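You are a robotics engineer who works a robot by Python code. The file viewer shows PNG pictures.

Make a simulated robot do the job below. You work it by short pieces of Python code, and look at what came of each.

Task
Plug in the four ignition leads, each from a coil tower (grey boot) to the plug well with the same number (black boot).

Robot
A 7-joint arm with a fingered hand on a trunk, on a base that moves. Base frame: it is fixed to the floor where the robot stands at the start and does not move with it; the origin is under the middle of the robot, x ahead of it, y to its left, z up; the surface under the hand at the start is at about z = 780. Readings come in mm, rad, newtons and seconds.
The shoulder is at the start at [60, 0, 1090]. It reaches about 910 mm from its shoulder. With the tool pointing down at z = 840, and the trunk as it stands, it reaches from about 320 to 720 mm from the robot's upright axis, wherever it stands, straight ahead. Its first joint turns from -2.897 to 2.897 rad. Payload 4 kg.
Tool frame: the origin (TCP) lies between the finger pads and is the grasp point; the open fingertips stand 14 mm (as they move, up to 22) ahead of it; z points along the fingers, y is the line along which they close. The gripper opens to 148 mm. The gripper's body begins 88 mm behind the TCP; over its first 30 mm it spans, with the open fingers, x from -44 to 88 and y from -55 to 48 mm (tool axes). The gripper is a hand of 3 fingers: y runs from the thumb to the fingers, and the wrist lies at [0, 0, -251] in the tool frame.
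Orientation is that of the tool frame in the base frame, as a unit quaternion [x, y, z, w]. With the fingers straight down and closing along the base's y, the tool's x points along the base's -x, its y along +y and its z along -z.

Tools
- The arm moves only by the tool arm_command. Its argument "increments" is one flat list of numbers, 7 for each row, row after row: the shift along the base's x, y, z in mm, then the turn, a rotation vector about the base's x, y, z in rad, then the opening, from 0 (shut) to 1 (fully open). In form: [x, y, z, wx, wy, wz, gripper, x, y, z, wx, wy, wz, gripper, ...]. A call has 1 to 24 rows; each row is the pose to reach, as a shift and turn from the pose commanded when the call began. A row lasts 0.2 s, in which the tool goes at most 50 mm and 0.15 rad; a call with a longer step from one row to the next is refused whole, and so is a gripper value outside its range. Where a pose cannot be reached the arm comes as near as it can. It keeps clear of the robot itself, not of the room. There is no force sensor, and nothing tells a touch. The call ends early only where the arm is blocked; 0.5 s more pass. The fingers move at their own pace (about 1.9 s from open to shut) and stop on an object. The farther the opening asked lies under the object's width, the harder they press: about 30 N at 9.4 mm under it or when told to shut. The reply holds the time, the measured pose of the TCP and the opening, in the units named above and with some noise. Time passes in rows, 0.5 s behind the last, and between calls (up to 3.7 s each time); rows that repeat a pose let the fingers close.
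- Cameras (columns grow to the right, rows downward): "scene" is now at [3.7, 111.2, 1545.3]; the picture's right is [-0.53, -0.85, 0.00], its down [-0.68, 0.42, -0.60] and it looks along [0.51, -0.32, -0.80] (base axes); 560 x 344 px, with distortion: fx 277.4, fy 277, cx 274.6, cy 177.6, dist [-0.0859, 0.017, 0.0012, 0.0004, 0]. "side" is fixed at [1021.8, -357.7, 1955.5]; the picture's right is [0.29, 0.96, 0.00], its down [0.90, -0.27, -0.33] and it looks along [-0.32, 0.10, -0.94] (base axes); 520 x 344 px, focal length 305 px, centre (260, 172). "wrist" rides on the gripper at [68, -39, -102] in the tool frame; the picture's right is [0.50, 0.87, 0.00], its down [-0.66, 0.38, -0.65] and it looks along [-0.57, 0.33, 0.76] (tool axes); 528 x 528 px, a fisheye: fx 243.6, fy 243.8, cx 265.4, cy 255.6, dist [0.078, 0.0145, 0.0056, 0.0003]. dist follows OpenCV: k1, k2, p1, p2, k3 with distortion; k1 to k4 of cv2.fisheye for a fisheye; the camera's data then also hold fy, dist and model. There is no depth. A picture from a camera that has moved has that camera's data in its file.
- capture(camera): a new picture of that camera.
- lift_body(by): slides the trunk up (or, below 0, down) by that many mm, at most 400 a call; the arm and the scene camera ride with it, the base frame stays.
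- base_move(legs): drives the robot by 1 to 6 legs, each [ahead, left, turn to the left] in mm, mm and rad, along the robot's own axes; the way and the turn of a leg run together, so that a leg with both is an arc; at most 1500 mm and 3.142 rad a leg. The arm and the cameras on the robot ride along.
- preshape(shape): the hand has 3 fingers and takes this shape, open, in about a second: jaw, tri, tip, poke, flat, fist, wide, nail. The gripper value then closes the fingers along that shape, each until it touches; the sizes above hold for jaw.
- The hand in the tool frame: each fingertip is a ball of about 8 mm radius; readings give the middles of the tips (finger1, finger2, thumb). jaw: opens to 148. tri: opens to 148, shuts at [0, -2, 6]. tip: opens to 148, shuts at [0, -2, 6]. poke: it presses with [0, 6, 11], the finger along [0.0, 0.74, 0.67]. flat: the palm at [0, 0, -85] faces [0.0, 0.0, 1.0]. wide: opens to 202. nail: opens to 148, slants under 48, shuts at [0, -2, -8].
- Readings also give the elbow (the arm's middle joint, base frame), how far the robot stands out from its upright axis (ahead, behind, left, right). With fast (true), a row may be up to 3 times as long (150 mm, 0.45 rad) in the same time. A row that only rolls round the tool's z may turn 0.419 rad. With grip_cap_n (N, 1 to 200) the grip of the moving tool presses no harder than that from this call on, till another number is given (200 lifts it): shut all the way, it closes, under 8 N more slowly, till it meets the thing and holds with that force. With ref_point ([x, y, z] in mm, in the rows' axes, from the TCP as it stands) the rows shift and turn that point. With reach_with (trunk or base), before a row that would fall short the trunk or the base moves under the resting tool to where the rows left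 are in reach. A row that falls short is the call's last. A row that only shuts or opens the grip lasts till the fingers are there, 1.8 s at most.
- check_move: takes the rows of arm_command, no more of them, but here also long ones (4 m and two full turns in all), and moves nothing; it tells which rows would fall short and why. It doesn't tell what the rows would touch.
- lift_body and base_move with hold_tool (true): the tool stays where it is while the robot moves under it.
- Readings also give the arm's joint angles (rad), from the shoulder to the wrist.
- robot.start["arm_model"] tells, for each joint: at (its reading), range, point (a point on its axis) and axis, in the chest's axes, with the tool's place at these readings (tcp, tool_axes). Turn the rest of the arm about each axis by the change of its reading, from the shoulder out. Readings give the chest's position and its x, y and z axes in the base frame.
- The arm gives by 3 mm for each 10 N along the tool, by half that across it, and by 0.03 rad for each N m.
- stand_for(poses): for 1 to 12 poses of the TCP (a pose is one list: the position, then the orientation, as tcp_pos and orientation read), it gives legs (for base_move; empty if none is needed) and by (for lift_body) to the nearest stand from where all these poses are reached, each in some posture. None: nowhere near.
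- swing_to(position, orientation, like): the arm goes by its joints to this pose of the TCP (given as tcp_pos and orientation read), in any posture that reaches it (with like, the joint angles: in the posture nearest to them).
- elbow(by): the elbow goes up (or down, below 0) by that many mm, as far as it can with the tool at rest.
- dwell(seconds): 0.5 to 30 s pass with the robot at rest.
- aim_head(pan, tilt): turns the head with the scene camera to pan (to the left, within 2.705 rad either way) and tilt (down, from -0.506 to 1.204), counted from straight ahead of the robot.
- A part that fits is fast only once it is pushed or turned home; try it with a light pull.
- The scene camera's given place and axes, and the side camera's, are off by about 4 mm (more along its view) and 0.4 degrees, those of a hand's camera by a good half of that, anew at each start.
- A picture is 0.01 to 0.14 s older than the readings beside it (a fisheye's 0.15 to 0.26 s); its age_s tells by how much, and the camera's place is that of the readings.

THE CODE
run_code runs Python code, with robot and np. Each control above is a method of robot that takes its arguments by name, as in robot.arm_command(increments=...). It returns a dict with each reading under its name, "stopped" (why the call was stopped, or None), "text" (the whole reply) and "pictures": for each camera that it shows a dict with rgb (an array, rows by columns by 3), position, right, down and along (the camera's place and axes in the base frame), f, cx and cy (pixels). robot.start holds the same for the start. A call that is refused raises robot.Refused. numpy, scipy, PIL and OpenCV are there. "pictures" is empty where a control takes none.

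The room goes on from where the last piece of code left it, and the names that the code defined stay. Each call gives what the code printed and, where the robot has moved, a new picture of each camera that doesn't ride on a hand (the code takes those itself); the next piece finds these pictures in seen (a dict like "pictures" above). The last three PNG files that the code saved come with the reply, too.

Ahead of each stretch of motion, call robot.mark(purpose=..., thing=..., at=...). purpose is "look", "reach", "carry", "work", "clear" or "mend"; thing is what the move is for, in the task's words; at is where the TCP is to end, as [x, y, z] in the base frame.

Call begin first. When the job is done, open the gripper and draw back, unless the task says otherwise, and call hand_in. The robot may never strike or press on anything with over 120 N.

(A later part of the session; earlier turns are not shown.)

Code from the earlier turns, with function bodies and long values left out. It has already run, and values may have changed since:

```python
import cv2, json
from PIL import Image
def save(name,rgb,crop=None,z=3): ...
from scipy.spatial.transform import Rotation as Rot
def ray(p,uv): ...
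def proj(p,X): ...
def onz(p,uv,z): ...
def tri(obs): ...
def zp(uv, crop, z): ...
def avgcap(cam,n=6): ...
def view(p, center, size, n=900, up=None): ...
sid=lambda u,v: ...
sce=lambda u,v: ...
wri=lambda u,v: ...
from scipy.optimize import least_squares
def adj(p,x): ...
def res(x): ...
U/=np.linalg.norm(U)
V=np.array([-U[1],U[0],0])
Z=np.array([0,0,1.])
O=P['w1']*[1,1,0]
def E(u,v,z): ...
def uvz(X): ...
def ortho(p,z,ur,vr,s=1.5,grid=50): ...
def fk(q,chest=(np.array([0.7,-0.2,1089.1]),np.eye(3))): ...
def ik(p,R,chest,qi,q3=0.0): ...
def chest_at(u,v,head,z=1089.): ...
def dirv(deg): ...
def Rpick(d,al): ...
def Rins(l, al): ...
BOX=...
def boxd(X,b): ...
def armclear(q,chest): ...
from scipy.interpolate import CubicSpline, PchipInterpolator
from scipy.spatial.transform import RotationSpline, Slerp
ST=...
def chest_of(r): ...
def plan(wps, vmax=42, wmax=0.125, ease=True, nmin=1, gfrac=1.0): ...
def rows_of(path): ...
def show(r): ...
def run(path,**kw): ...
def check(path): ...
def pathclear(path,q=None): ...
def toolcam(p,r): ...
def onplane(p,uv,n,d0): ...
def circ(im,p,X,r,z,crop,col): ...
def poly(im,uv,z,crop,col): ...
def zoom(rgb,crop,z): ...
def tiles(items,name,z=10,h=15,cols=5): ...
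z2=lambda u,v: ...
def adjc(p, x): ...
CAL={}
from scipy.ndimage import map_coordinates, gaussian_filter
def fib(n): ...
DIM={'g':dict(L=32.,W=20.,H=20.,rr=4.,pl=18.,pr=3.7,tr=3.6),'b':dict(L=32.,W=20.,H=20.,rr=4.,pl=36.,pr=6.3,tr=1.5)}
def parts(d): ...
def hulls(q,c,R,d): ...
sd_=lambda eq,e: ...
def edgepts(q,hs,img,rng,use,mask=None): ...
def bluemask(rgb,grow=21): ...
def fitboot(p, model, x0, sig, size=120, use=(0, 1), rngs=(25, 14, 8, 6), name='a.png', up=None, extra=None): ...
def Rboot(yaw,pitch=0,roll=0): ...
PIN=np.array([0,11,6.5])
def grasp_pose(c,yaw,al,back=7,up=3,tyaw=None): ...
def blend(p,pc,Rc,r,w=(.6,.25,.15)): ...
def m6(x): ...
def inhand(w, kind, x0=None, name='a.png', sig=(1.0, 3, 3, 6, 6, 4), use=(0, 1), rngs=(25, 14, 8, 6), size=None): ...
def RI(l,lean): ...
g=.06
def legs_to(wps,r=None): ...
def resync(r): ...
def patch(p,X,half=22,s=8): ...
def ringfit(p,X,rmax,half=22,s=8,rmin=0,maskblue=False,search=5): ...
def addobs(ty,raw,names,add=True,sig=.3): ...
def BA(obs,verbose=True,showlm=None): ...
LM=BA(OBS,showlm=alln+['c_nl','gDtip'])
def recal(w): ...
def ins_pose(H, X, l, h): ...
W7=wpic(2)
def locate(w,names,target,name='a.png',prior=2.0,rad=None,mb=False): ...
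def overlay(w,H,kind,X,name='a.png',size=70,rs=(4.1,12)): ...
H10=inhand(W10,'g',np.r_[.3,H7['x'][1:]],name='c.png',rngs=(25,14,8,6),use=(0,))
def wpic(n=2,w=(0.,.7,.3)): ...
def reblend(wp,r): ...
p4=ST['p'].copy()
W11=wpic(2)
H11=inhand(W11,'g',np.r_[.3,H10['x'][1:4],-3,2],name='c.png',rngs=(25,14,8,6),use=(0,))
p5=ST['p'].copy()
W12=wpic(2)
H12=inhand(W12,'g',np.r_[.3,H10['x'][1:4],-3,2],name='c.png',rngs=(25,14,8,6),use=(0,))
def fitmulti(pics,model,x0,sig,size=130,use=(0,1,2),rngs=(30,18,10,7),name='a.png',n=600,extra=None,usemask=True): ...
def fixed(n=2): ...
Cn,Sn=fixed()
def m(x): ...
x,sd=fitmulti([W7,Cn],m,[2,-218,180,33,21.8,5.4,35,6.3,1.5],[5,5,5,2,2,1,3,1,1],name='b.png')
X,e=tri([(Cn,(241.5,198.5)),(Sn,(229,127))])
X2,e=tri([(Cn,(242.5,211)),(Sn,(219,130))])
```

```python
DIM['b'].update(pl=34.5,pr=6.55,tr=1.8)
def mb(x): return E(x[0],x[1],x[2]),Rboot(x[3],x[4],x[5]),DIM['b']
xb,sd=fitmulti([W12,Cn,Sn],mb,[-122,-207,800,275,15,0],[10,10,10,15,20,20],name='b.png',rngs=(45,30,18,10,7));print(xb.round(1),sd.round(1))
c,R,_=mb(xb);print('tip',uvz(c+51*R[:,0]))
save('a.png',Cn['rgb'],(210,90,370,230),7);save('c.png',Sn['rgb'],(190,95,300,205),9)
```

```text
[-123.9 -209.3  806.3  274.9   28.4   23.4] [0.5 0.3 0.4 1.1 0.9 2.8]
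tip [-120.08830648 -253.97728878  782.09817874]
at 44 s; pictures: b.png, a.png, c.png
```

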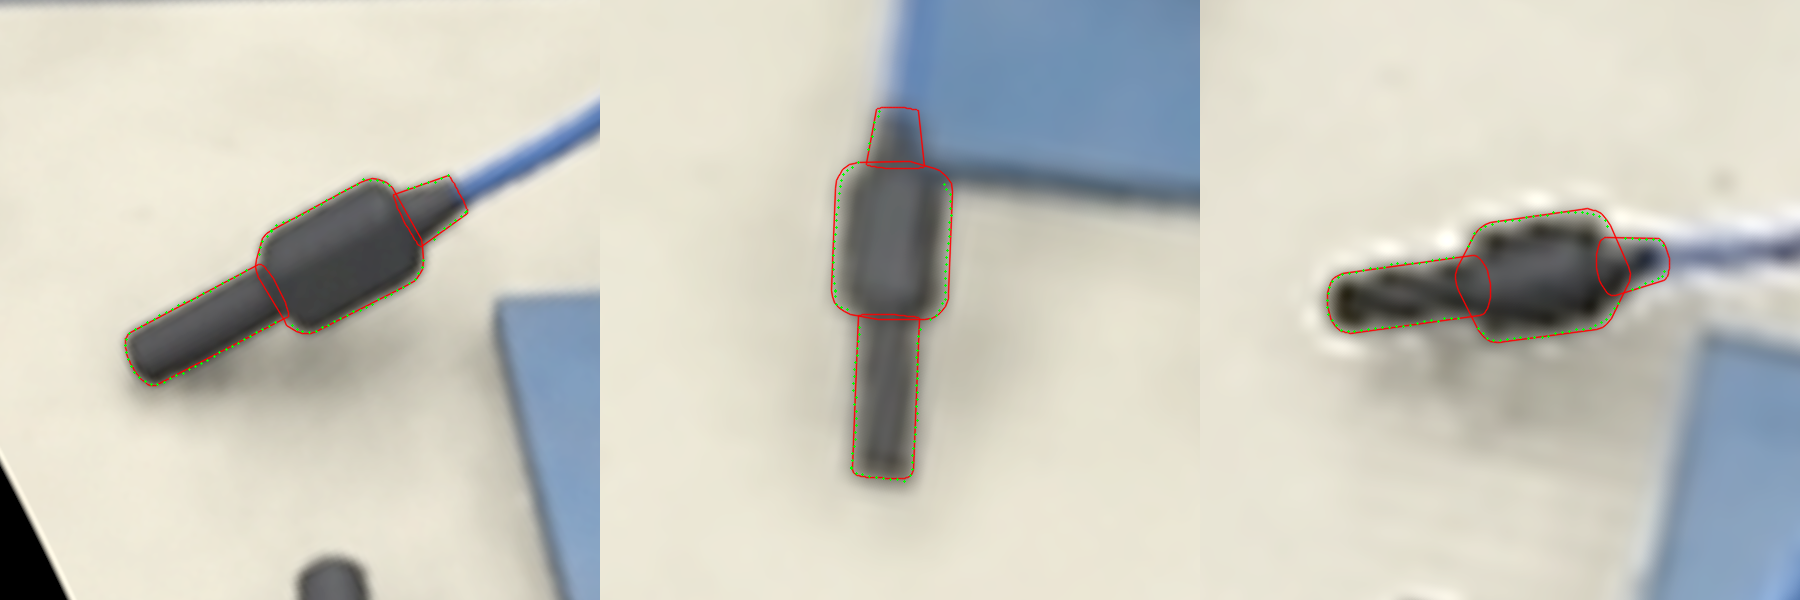

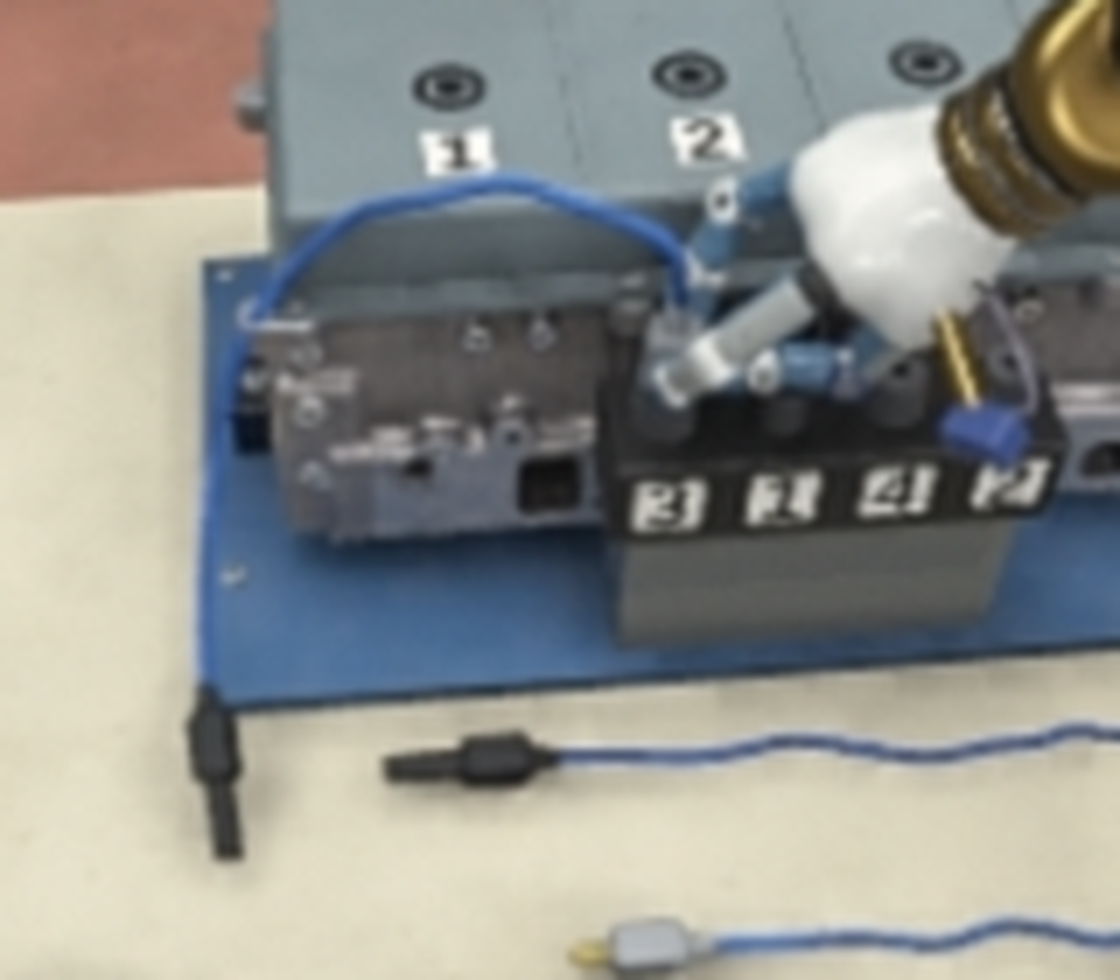

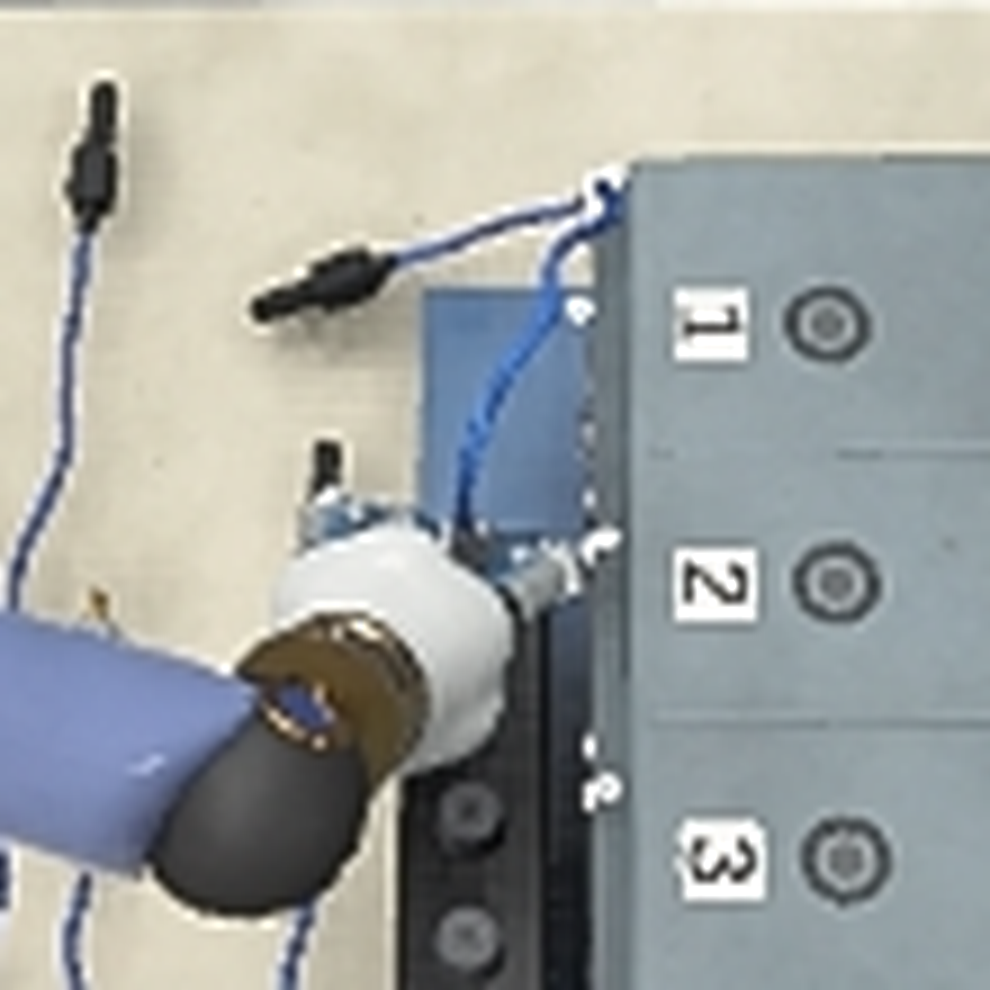

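```python
from scipy.ndimage import distance_transform_edt as edt
from scipy.interpolate import splprep, splev, BSpline
def cablemask(p):
    hsv=cv2.cvtColor(p['rgb'],cv2.COLOR_RGB2HSV).astype(int);f=p['rgb'].astype(int)
    return (hsv[...,0]>=106)&(hsv[...,0]<=125)&(hsv[...,1]>95)&(f[...,2]-f[...,1]>32)
def trace(pA,uvA,pB,uvB,n=40):
    # polyline in view A, polyline in view B, same order; monotone match by epipolar distance
    def dens(uv,m):
        uv=np.array(uv,float);s=np.r_[0,np.cumsum(np.linalg.norm(np.diff(uv,axis=0),axis=1))];return PchipInterpolator(s,uv)(np.linspace(0,s[-1],m))
    a=[ray(pA,x) for x in dens(uvA,n)];b=[ray(pB,x) for x in dens(uvB,3*n)]
    D=np.zeros((n,3*n));X=np.zeros((n,3*n,3))
    for i,(o1,d1) in enumerate(a):
        for j,(o2,d2) in enumerate(b):
            nn=np.cross(d1,d2);t=np.cross(o2-o1,d2)@nn/(nn@nn);X[i,j]=o1+t*d1;D[i,j]=((o2-o1)@nn)**2/(nn@nn)
    C=np.full_like(D,1e12);C[0,0]=0;bk=np.zeros(D.shape,int)
    for i in range(1,n):
        for j in range(3*n):
            c=C[i-1,:j+1]+.05*((X[i-1,:j+1]-X[i,j])**2).sum(1);bk[i,j]=c.argmin();C[i,j]=c.min()+D[i,j]
    j=3*n-1;out=[]
    for i in range(n-1,-1,-1): out.append(X[i,j]);j=bk[i,j]
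    return np.array(out[::-1])
ca=[zp(x,(210,90),7) for x in[(208,690),(208,560),(215,470),(228,380),(265,305),(310,255),(360,215),(440,192),(505,182),(580,210),(650,235),(680,275),(678,315)]]
cb=[zp(x,(190,95),9) for x in[(395,262),(450,245),(520,218),(580,205),(612,195),(615,212),(565,240),(545,280),(540,330),(495,390),(468,460),(465,520),(462,545)]]
cab=trace(Cn,ca,Sn,cb);print(np.array([uvz(x) for x in cab[::3]]).round(0),np.linalg.norm(np.diff(cab,axis=0),axis=1).sum())
def handcaps(rt=30):
    caps=[]
    for nm,an in(('f1',30),('f2',150),('th',270)):
        e=np.array([np.cos(np.radians(an)),np.sin(np.radians(an)),0]);ez=np.array([0,0,1.])
        pp=[38*e-86*ez,(50+.23*rt)*e-38*ez,(rt+(10 if nm=='th' else 15))*e-7*ez,rt*e+6.5*ez]
        caps+=[(nm,pp[i],pp[i+1],[11,10,9][i]) for i in range(3)]
    caps+=[('palm',np.array([0,0,-120.]),np.array([0,0,-135.]),47),('wrist',np.array([0,0,-160.]),np.array([0,0,-251.]),37),('cam',np.array([76,-44,-110.]),np.array([40,-23,-125.]),16)]
    return caps
BOX['eng']=([-78,-103,780],[400,112,975]);BOX['cover']=([-73,-82,780],[390,97,1002]);BOX['coil']=([55,-167,780],[257,-113,928]);BOX['plate']=([-129,-176,770],[442,134,789]);BOX['table']=([-294,-410,740],[606,210,778]);BOX['brk']=([-120,-22,780],[-78,18,828])
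for k in('t1','t2','t3','t4'):
    c=uvz(LM[k]);BOX[k]=([c[0]-11,c[1]-11,920],[c[0]+11,c[1]+11,995 if k=='t1' else 950])
def handclear(p,R,rt=30,cables=(),skip=()):
    best={}
    for nm,a,b,rad in handcaps(rt):
        Xs=p+(a+(b-a)*np.linspace(0,1,7)[:,None])@R.T;x=np.c_[(Xs-O)@U,(Xs-O)@V,Xs[:,2]]
        for k,(lo,hi) in BOX.items():
            if k in skip:continue
            d=np.linalg.norm(np.maximum(0,np.maximum(np.array(lo)-x,x-np.array(hi))),axis=1).min()-rad
            if d<best.get(k,(1e9,))[0]:best[k]=(round(d),nm)
        for i,cb_ in enumerate(cables):
            d=np.linalg.norm(Xs[:,None]-cb_[None],axis=2).min()-rad-3.5
            if d<best.get(i,(1e9,))[0]:best[i]=(round(d),nm)
    return {k:v for k,v in best.items() if v[0]<30}
def grasp_from(c,Rb,al,back=7,up=2.5):
    a=np.radians(al);ex=np.array([0,-np.sin(a),np.cos(a)]);ez=np.array([0,-np.cos(a),-np.sin(a)])
    R=Rb@np.c_[ex,np.cross(ez,ex),ez].T
    return c-back*Rb[:,0]+up*Rb[:,2]-R@PIN,R
ch=chest_of(ST['r']);qn=np.array(ST['r']['joint angles'])
for roll in(23,10,0,-67):
    for al in(38,44):
        p,R=grasp_from(E(*xb[:3]),Rboot(xb[3],xb[4],roll),al);q,e=ik(p,R,ch,qn*[0,1,1,1,0,1,0],.38)
        print(roll,al,'wrist',uvz(p-251*R[:,2]).round(0),handclear(p,R,cables=[cab]),q.round(2),round(e,1),armclear(q,ch))
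```

```text
[[-125. -186.  817.]
 [-123. -162.  839.]
 [-120. -139.  861.]
 [-115. -116.  882.]
 [-109.  -94.  905.]
 [ -97.  -83.  935.]
 [ -77.  -83.  968.]
 [ -54.  -83.  994.]
 [ -28.  -99. 1022.]
 [  -1. -109. 1037.]
 [  26. -113. 1037.]
 [  50. -130. 1035.]
 [  74. -138. 1025.]
 [  82. -140.  989.]] 436.6526015368804
23 38 wrist [-199. -111. 1040.] {'table': (14, 'f1'), 'plate': (23, 'f1'), 0: (18, 'f2')} [-0.31  1.22  0.37  0.94 -0.38  1.55  0.83] 0.0 {'upper': 288, 'fore': 132, 'hand': 104, 'cam': 122}
23 44 wrist [-204. -136. 1047.] {'table': (15, 'f1'), 'plate': (23, 'f1'), 0: (18, 'f2')} [-0.32  1.14  0.37  1.1  -0.44  1.42  0.89] 0.0 {'upper': 310, 'fore': 149, 'hand': 114, 'cam': 121}
10 38 wrist [-162. -113. 1050.] {'table': (19, 'f1'), 'plate': (26, 'f2'), 0: (18, 'f2')} [-0.24  1.14  0.37  1.08 -0.29  1.4   0.62] 0.0 {'upper': 298, 'fore': 105, 'hand': 83, 'cam': 141}
10 44 wrist [-163. -139. 1058.] {'table': (20, 'f1'), 'plate': (26, 'f2'), 0: (17, 'f2')} [-0.23  1.05  0.37  1.24 -0.33  1.25  0.66] 0.0 {'upper': 322, 'fore': 120, 'hand': 94, 'cam': 141}
0 38 wrist [-132. -112. 1052.] {'eng': (27, 'palm'), 'table': (23, 'f1'), 'plate': (21, 'f2'), 0: (17, 'f2')} [-0.18  1.1   0.38  1.16 -0.21  1.32  0.43] 0.0 {'upper': 302, 'fore': 83, 'hand': 65, 'cam': 153}
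0 44 wrist [-130. -137. 1061.] {'table': (24, 'f2'), 'plate': (22, 'f2'), 0: (17, 'f2')} [-0.17  1.02  0.38  1.31 -0.24  1.16  0.46] 0.0 {'upper': 327, 'fore': 98, 'hand': 77, 'cam': 152}
-67 38 wrist [ 19. -49. 961.] {'eng': (-37, 'wrist'), 'cover': (-37, 'wrist'), 'table': (-1, 'f2'), 'plate': (-10, 'f2'), 0: (17, 'f2')} [ 0.05  1.38  0.39  0.87  0.28  1.6  -0.84] 0.0 {'upper': 214, 'fore': 0, 'hand': 0, 'cam': 84}
-67 44 wrist [ 39. -68. 959.] {'eng': (-37, 'wrist'), 'cover': (-37, 'wrist'), 'coil': (9, 'wrist'), 'table': (0, 'f2'), 'plate': (-10, 'f2'), 't1': (29, 'wrist'), 0: (16, 'f2')} [ 0.11  1.32  0.39  1.03  0.34  1.46 -0.89] 0.0 {'upper': 231, 'fore': 0, 'hand': 0, 'cam': 96}
at 44 s; pictures: none, as the robot has not moved
```

```python
def pathcheck(path,cables=(),skip=(),step=1,lim=14):
    r=ST['r'];ch=chest_of(r);q=np.array(r['joint angles']);q3=q[2]
    for i,(p,R,g) in enumerate(path):
        q,e=ik(p,R,ch,q,q3);hc={k:v for k,v in handclear(p,R,max(15,8+74*g),cables,skip).items() if v[0]<lim}
        ac=armclear(q,ch)
        if hc or e>1 or i%4==0 or i==len(path)-1 or min(ac['upper'],ac['fore'])<70: print(i,uvz(p).round(0),q.round(2),round(e,1),ac['upper'],ac['fore'],hc)
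    check(path)
pgb,Rgb=grasp_from(E(*xb[:3]),Rboot(xb[3],xb[4],17),38,back=10,up=3)
hovb=pgb-48*Rgb[:,2]+10*Rboot(xb[3],xb[4],17)[:,2]
pc,Rc=ST['p'].copy(),ST['R'].copy()
rel=[(pc-2*Z,Rc,.17),(pc+3*Z,Rc,.24)]
sv=dict(ST);ST.update(p=rel[-1][0],g=.24)
sl=Slerp([0,1],Rot.from_matrix(np.array([Rc,Rgb])))
path=plan([(pc+10*Z-35*Rc[:,2],Rc,.3),(E(60,-235,1030),sl([.3])[0].as_matrix(),.3),(E(-100,-245,950),sl([.8])[0].as_matrix(),.3),(hovb,Rgb,.3)])
ST.update(sv)
pathcheck(rel+path,[cab])
```

```text
0 [  92. -144.  971.] [ 0.6   0.64  0.38  1.66  0.59  0.94 -1.99] 0.0 401 198 {'eng': (7, 'f2'), 't1': (-3, 'f2'), 't2': (-3, 'th'), 't3': (12, 'th'), 0: (10, 'f2')}
1 [  92. -144.  976.] [ 0.6   0.63  0.38  1.65  0.58  0.95 -1.98] 0.0 401 202 {'eng': (7, 'f2'), 'cover': (13, 'f2'), 't1': (1, 'f2'), 't2': (-1, 'th'), 0: (10, 'f2')}
2 [ 104. -146.  995.] [ 0.62  0.61  0.38  1.63  0.57  1.01 -1.97] 0.0 401 219 {'t1': (3, 'f2'), 't2': (13, 'th'), 0: (13, 'f2')}
4 [ 103. -179. 1022.] [ 0.62  0.43  0.38  1.77  0.51  0.97 -1.74] 0.0 401 275 {0: (11, 'f2')}
8 [  42. -238. 1028.] [ 0.37  0.2   0.38  1.96  0.2   0.86 -0.91] 0.0 401 301 {}
12 [ -51. -244.  987.] [-0.02  0.41  0.38  1.77 -0.18  1.04  0.07] 0.0 401 280 {}
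16 [-124. -226.  915.] [-0.24  0.87  0.38  1.27 -0.3   1.41  0.62] 0.0 380 190 {}
18 [-141. -195.  875.] [-0.31  1.17  0.38  0.85 -0.33  1.64  0.71] 0.0 301 154 {}
19 rows every row is in reach
fingertips at the last pose, as now bent (base frame): [[378.0, -277.0, 868.0], [406.0, -289.0, 877.0], [387.0, -292.0, 880.0]]
at 44 s; pictures: scene, side
```

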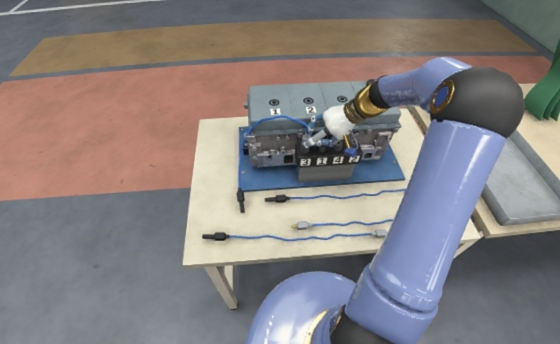

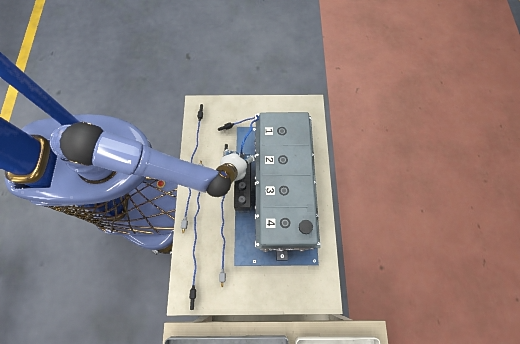

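```python
robot.mark(purpose='clear',thing='grey boot in tower 3',at=list(pc+10*Z-35*Rc[:,2]))
r=run([(pc,Rc,.17)])
robot.mark(purpose='reach',thing='black boot of lead 3',at=list(pgb))
path=plan([(pc+6*Z,Rc,.22),(pc+12*Z-35*Rc[:,2],Rc,.3),(E(60,-235,1030),sl([.3])[0].as_matrix(),.3),(E(-100,-245,950),sl([.8])[0].as_matrix(),.3),(hovb,Rgb,.3)])
r=run([(pc+5*Z,Rc,.22)]+path[0:])
W13=wpic();Cn,Sn=fixed();save('a.png',W13['rgb'],None,2)
xb2,sd=fitmulti([W13],mb,xb,[3,3,3,5,5,15],name='b.png',rngs=(35,25,14,8),n=800);print(xb2.round(1),sd.round(1))
save('c.png',Cn['rgb'],(200,80,380,230),6)
```

```text
t 44.8 stopped None tcp uvz [  91.9 -142.7  974.5] err [0.  1.  1.3] [ 0.001  0.    -0.003] w 25.3 [[17.5, 6.1, 3.6], [-17.8, 3.5, 3.6], [0.5, -9.5, 1.2]] 
  q [0.599, 0.637, 0.38, 1.653, 0.585, 0.944, -1.981] elbow [ 202. -467. 1340.] chestz 1089.7
t 49.0 stopped None tcp uvz [-142.  -194.4  876.4] err [-0.7  0.7  1.6] [-0.     0.001 -0.001] w 45.9 [[26.3, 14.4, 5.8], [-25.4, 15.1, 5.7], [-0.4, -30.8, 6.5]] 
  q [-0.419, 1.148, 0.101, 0.834, -0.099, 1.632, 0.609] elbow [ -48. -369. 1193.] chestz 1089.7
[-122.8 -209.7  804.6  274.7   26.6   19.4] [0.9 0.3 1.2 0.6 0.6 2.1]
at 49 s; pictures: scene, side, a.png, b.png, c.png
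```

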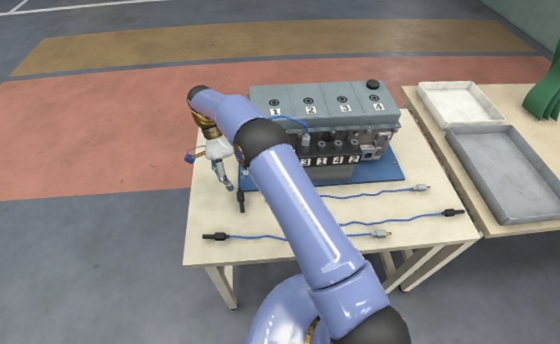

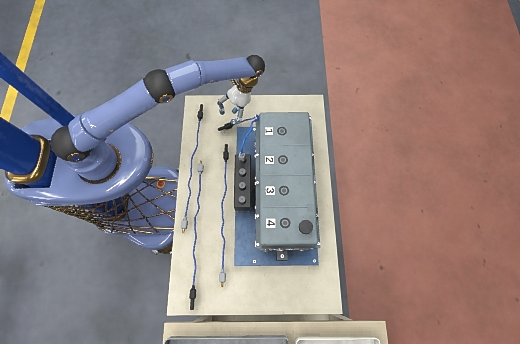

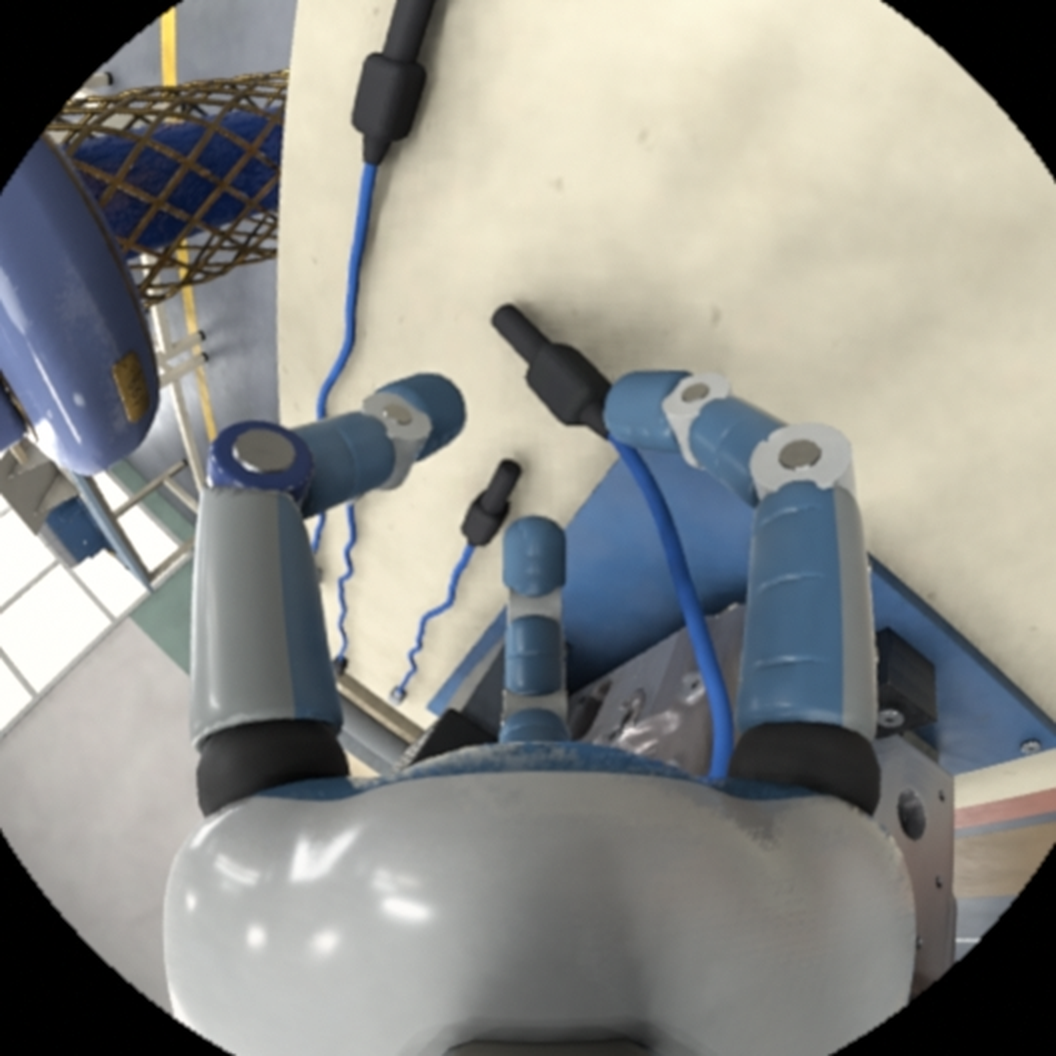

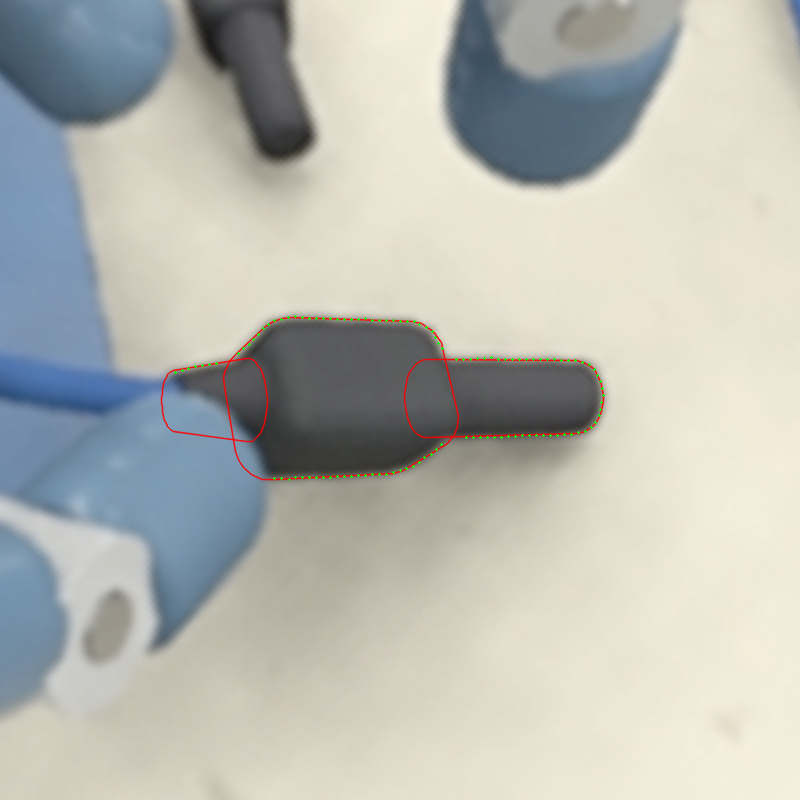

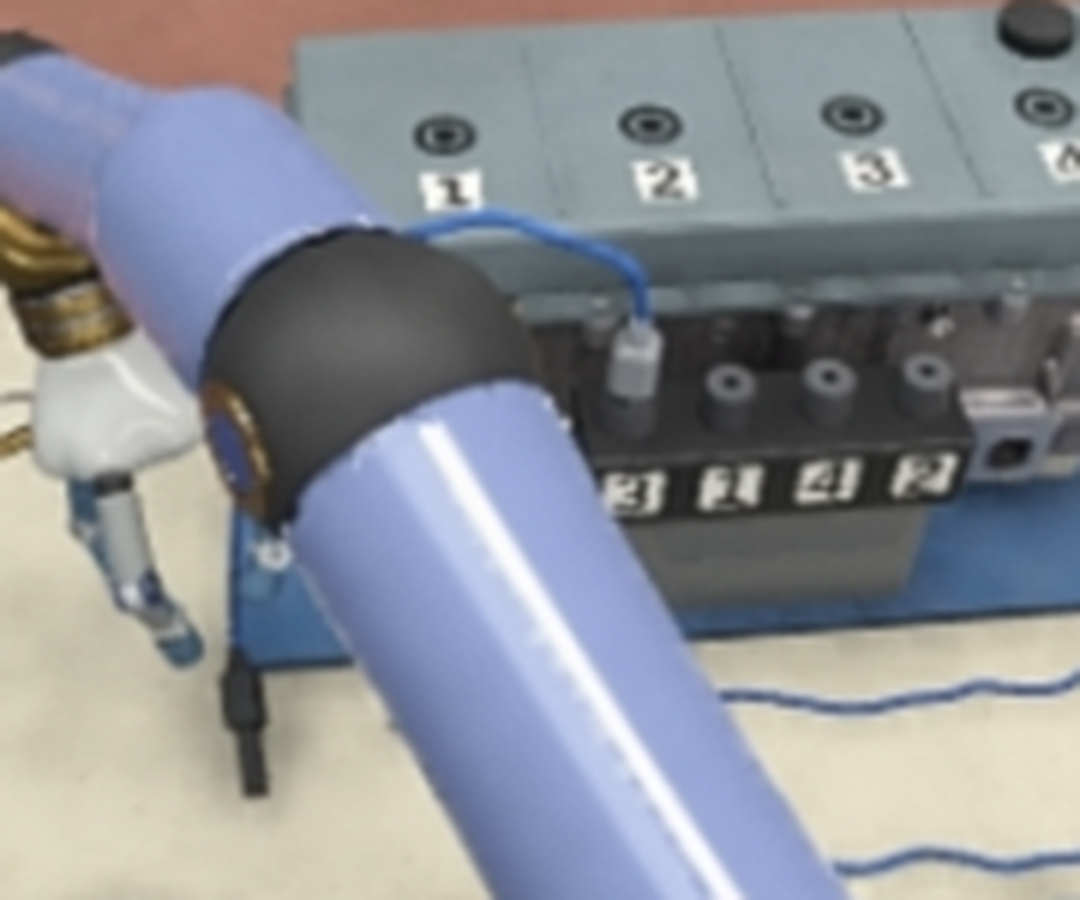

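```python
xg=np.r_[(2*xb2[:3]+xb[:3])/3,274.7,27,19.5]
pgb,Rgb=grasp_from(E(*xg[:3]),Rboot(*xg[3:]),38,back=10,up=3);pgb=pgb-1.2*Z
path=plan([(pgb-18*Rgb[:,2]+3*Rboot(*xg[3:])[:,2],Rgb,.3),(pgb,Rgb,.3)],vmax=20)+[(pgb,Rgb,.06)]
r=run(path)
W14=wpic();HB=inhand(W14,'b',[0,5,13,35,0,0],use=(0,1,2),rngs=(35,25,14,8,6));save('b.png',W14['rgb'],(130,110,430,330),4)
```

```text
t 51.6 stopped None tcp uvz [-128.5 -208.2  821.9] err [-0.1  1.1  1. ] [-0.003  0.001  0.003] w 25.1 [[16.3, 4.9, 3.0], [-16.5, 4.2, 2.7], [-0.1, -9.9, 0.9]] 
  q [-0.419, 1.206, 0.084, 0.904, -0.105, 1.543, 0.635] elbow [ -52. -365. 1179.] chestz 1089.7
in hand [-0.15  1.87 13.33 34.16 -0.94  0.89] sd [0.52 0.41 0.84 0.66 0.46 2.74] tip [  0.69 -26.77  55.53]
at 52 s; pictures: scene, side, a.png, b.png
```

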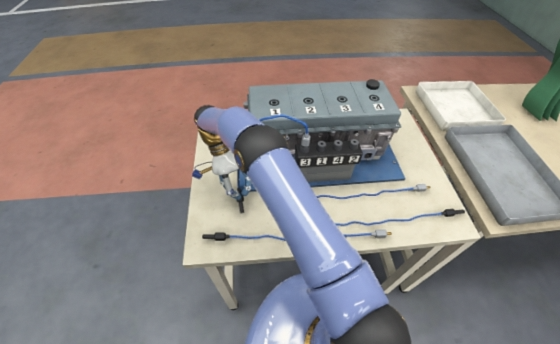

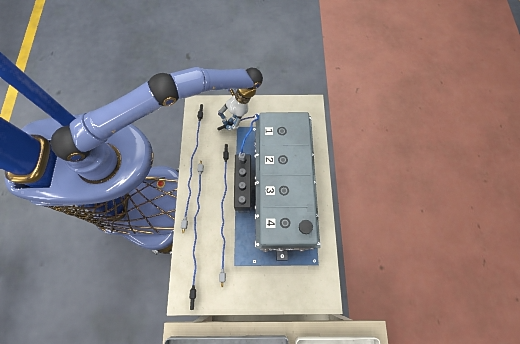

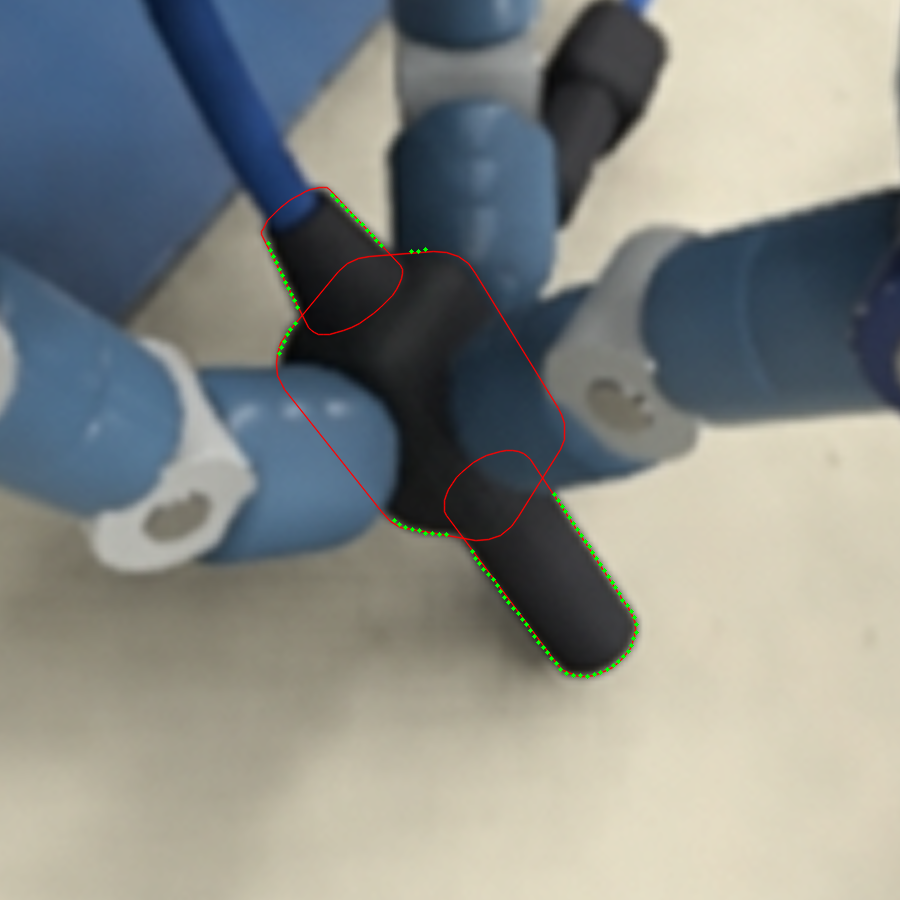

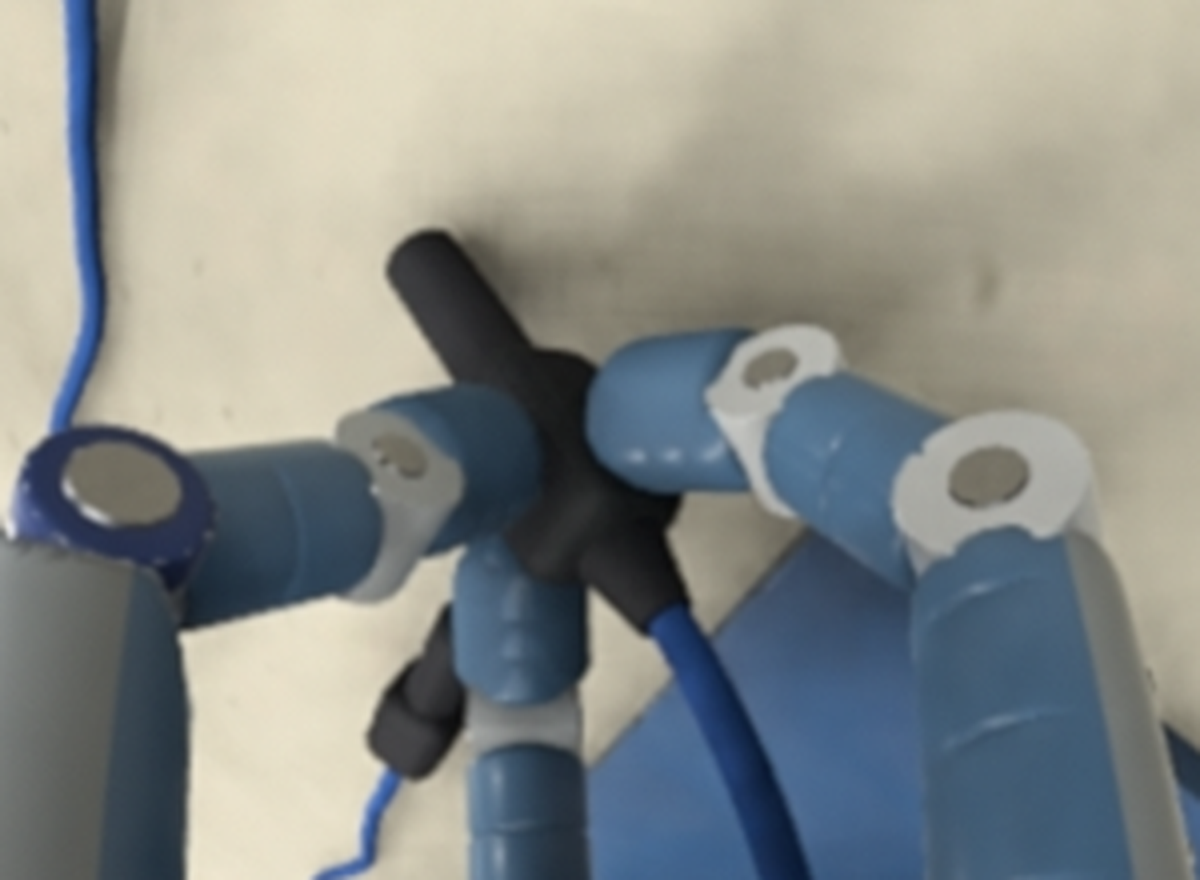

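```python
ph,Rh=ins_pose(HB,LM['w3'],320,14)
path=plan([(E(-118,-262,900),RI(277,-5),g),(E(-30,-300,1060),RI(283,20),g),(E(110,-270,1150),RI(298,32),g),(E(215,-125,1150),RI(314,34),g),(ph+25*Z-12*V,Rh,g),(ph,Rh,g)],vmax=44)
pathcheck(path)
```

```text
0 [-128. -217.  827.] [-0.42  1.1   0.08  1.08 -0.1   1.41  0.61] 0.0 330 128 {}
4 [-116. -266.  909.] [-0.39  0.53  0.08  1.82 -0.03  0.84  0.35] 0.0 402 236 {}
8 [ -38. -300. 1051.] [-0.26 -0.07  0.08  2.2  -0.05  0.7   0.16] 0.0 402 381 {}
12 [  93. -277. 1147.] [ 0.33 -0.22  0.08  2.1   0.46  0.9  -0.92] 0.0 402 443 {}
16 [ 205. -160. 1150.] [ 0.55  0.28  0.08  1.54  0.57  1.15 -1.38] 0.0 402 401 {}
20 [ 223.  -13. 1093.] [ 0.44  0.89  0.08  0.72  0.51  1.36 -1.34] 0.0 394 299 {}
21 [ 223.   -7. 1077.] [ 0.44  0.92  0.08  0.71  0.51  1.34 -1.35] 0.0 385 283 {}
22 rows every row is in reach
fingertips at the last pose, as now bent (base frame): [[776.0, -212.0, 1079.0], [803.0, -196.0, 1079.0], [797.0, -215.0, 1073.0]]
at 52 s; pictures: scene, side
```

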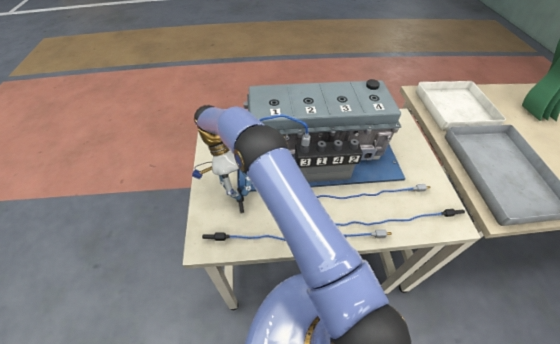

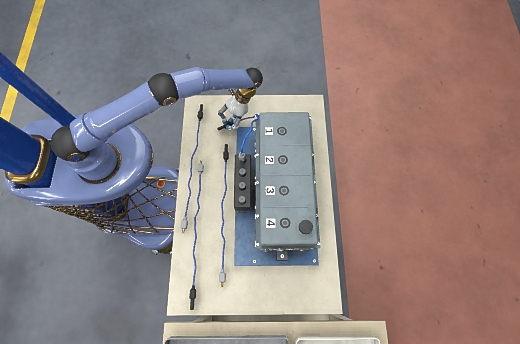

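```python
path=plan([(ST['p']+25*Z-10*V,ST['R'],g),(E(-116,-262,925),RI(277,-3),g),(E(-30,-290,1065),RI(283,20),g),(E(110,-265,1150),RI(298,32),g),(E(215,-125,1150),RI(314,34),g),(ph+25*Z-12*V,Rh,g),(ph,Rh,g)],vmax=44)
print(len(path),[int((p+R@HB['tip'])[2]) for p,R,_ in path])
robot.mark(purpose='carry',thing='black boot to plug well 3',at=list(ph-48*Z))
r=run(path)
W15=wpic();HB2=inhand(W15,'b',HB['x'],use=(0,1,2),name='c.png',rngs=(25,14,8,6));save('b.png',W15['rgb'],None,2)
Xh,ob=locate(W15,['w3'],'w3');overlay(W15,HB2,'b',Xh,rs=(7,17),size=90)
```

```text
22 [803, 824, 836, 847, 861, 884, 919, 952, 985, 1015, 1041, 1065, 1083, 1088, 1088, 1088, 1088, 1088, 1079, 1060, 1032, 1016]
t 56.5 stopped None tcp uvz [ 224.1   -6.1 1077.8] err [1.5 0.9 0.5] [-0.003 -0.     0.004] w 23.2 [[16.3, 4.9, 3.0], [-15.7, 5.0, 3.8], [-0.3, -8.6, 1.1]] 
  q [0.271, 0.949, -0.403, 0.686, 0.913, 1.445, -1.45] elbow [ 179. -384. 1260.] chestz 1089.7
in hand [-0.39  4.86 14.38 37.92 -4.37  2.15] sd [0.56 0.47 0.87 0.89 0.62 3.59] tip [  3.49 -26.39  54.49]
w3 [0.92 0.62] 0.15; 
shift [0.96 0.48 0.17] [0.11 1.32 1.5 ] res [ 0. -0.]
hole-tip [  1.44   2.86 -15.11] axis [ 0.012 -0.09  -0.996]
at 57 s; pictures: scene, side, c.png, b.png, a.png
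```

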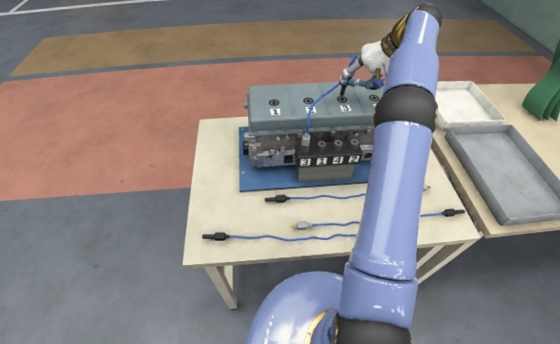

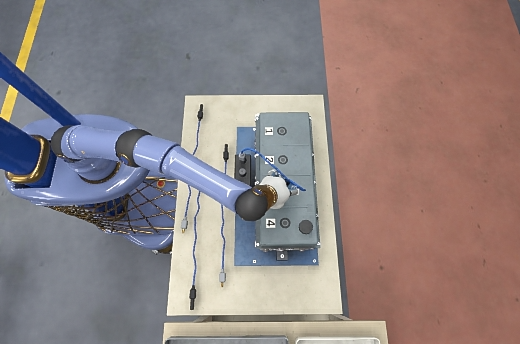

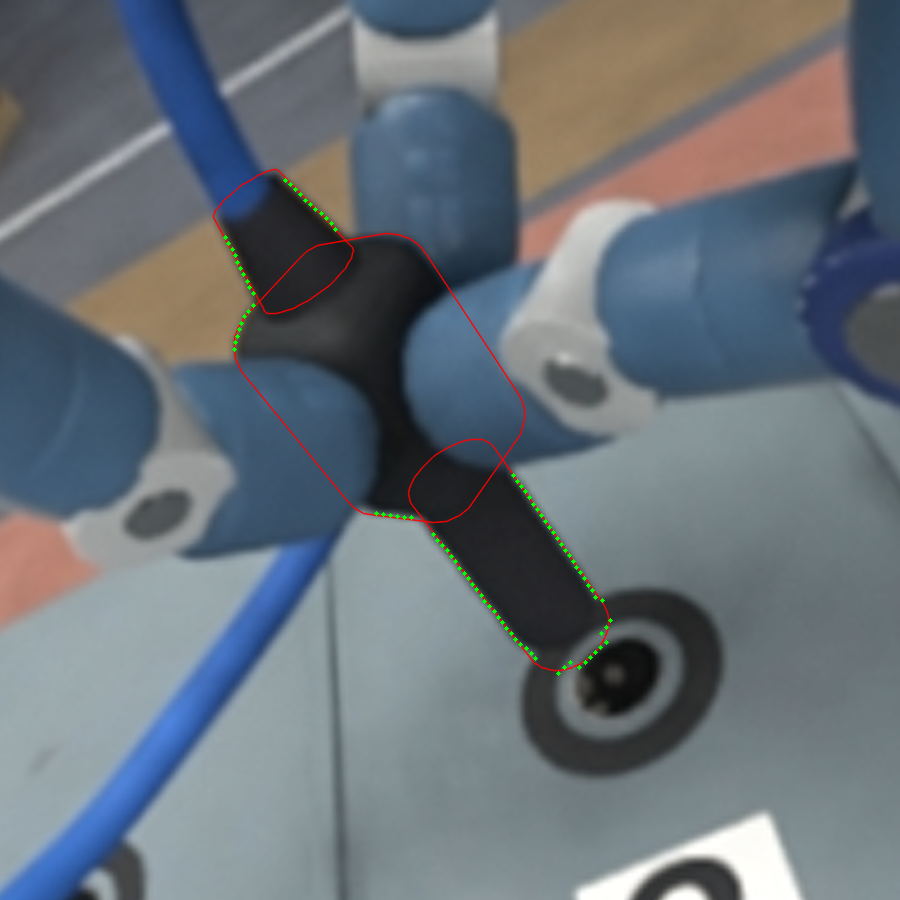

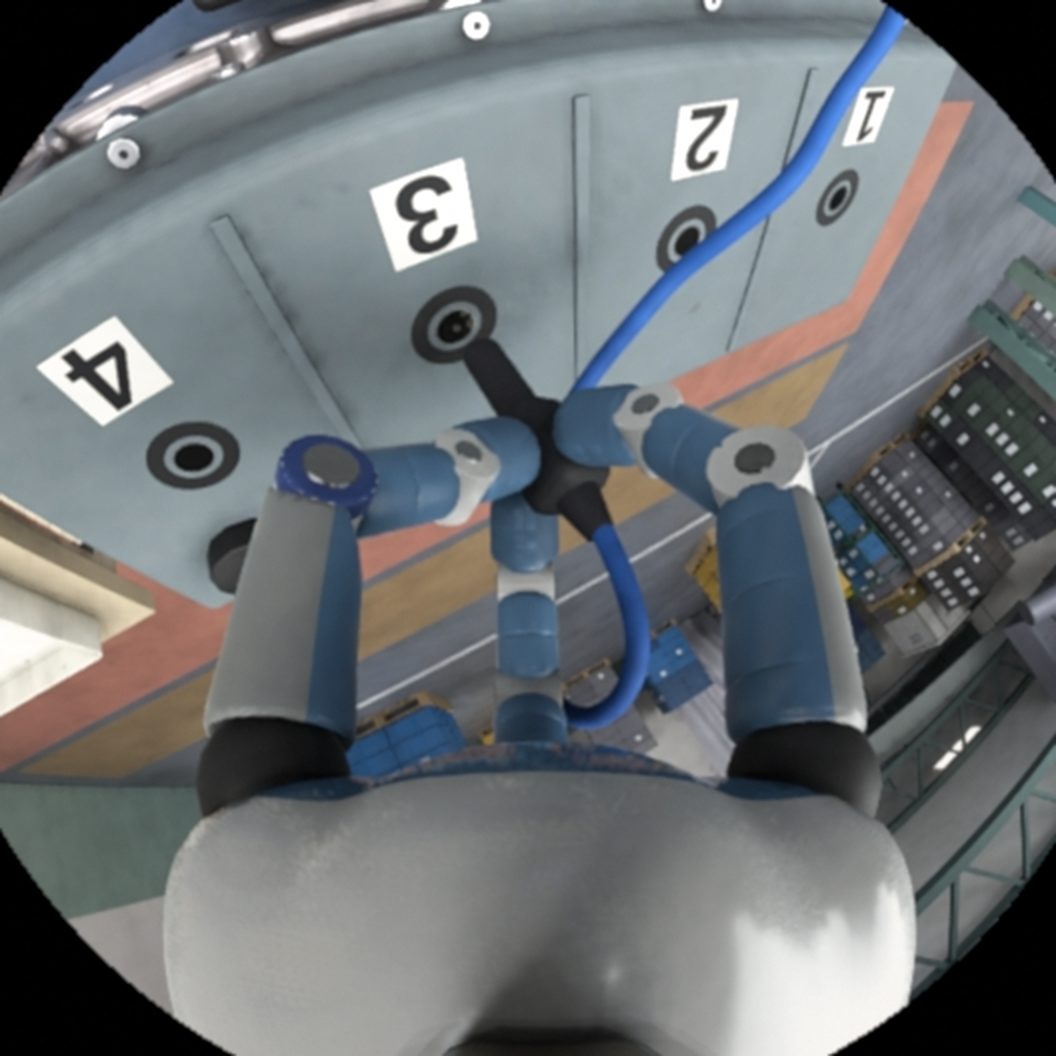

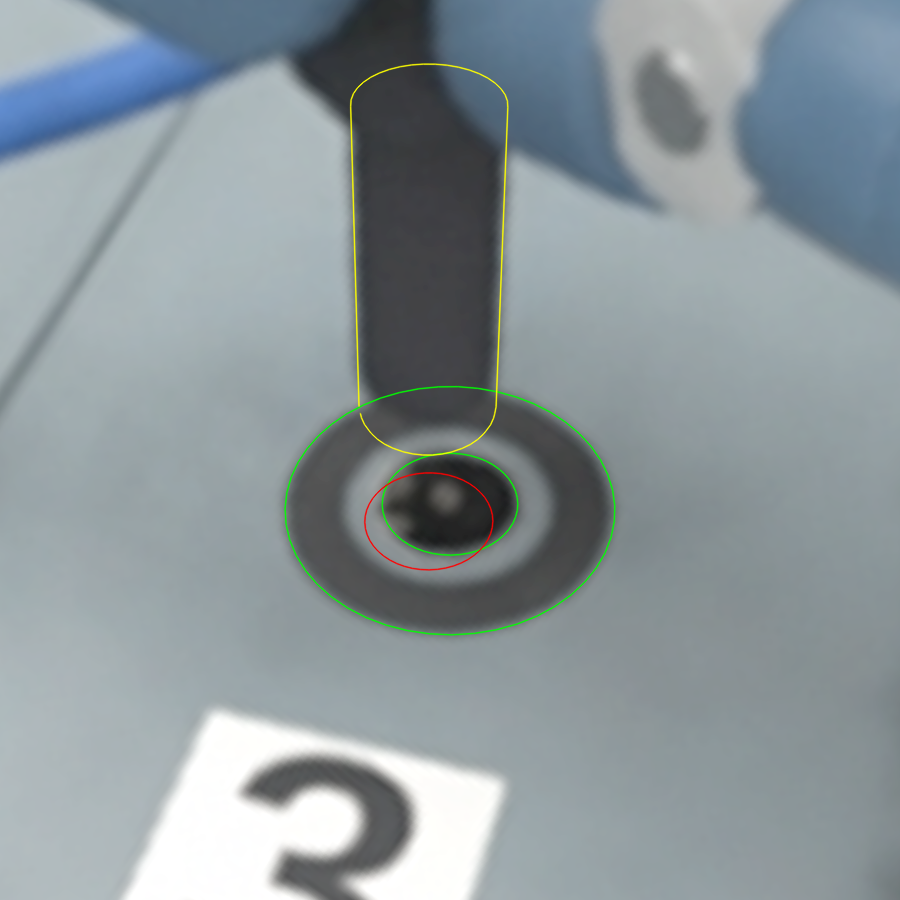

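```python
FIRST=[False]
def edgepts(q,hs,img,rng,use,mask=None):
    out=[];lum=np.log(img.mean(2)+10)
    for k in use:
        v,eq=hs[k];vv=np.vstack([v,v[:1]]);s=np.r_[0,np.cumsum(np.linalg.norm(np.diff(vv,axis=0),axis=1))]
        t=np.arange(0,s[-1],7.);e=np.c_[np.interp(t,s,vv[:,0]),np.interp(t,s,vv[:,1])]
        ok=np.ones(len(e),bool)
        for j in range(len(hs)):
            if j!=k: ok&=sd_(hs[j][1],e)>7
        e=e[ok]
        if not len(e):continue
        n=eq[(e@eq[:,:2].T+eq[:,2]).argmax(1),:2];o=np.arange(-rng,rng+1.)
        g=e[:,None]+n[:,None]*o[None,:,None]
        prof=np.stack([map_coordinates(img[...,c],[g[...,1],g[...,0]],order=1,mode='nearest') for c in range(3)],-1)
        gr=np.linalg.norm(np.gradient(prof,axis=1),axis=2)
        for i in range(len(e)):
            j=(gr[i]*(1-.3*(o/rng)**2)).argmax();thr=1.0
            if FIRST[0] and k==1:
                pk=[a for a in range(1,len(o)-1) if gr[i,a]>=gr[i,a-1] and gr[i,a]>gr[i,a+1] and gr[i,a]>.9 and prof[i,a+1].sum()>prof[i,a-1].sum()]
                if pk:j=pk[0];thr=.9
            if 0<j<len(o)-1 and gr[i,j]>thr:
                pt=g[i,j]
                if mask is not None and mask[int(np.clip(pt[1],0,mask.shape[0]-1)),int(np.clip(pt[0],0,mask.shape[1]-1))]:continue
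                out.append((k,pt))
    return out
FIRST[0]=True
W15=wpic(4)
x0=HB2['x'].copy();x0[0]=.3;x0[2]-=1.5
HB2=inhand(W15,'b',x0,use=(0,1,2),name='c.png',rngs=(25,25,18,10),sig=(.7,3,3,6,6,4))
Xh,ob=locate(W15,['w1','w3','w4'],'w3',name='b.png');overlay(W15,HB2,'b',Xh,rs=(7,17),size=90)
```

```text
in hand [ 0.09  4.52 13.61 33.71 -1.6   2.14] sd [0.46 0.39 0.77 0.74 0.52 3.37] tip [  1.51 -23.77  56.02]
w1 [ 1.05 -0.63] 0.06; w3 [0.95 0.52] 0.16; w4 [1.48 0.84] 0.03; 
shift [1.09 0.01 0.56] [0.11 0.25 0.29] res [ 0.1  0.6 -0.1 -0.2  0.1  0.1]
hole-tip [  2.62  -1.08 -14.96] axis [-0.013 -0.006 -1.   ]
at 57 s; pictures: c.png, b.png, a.png
```

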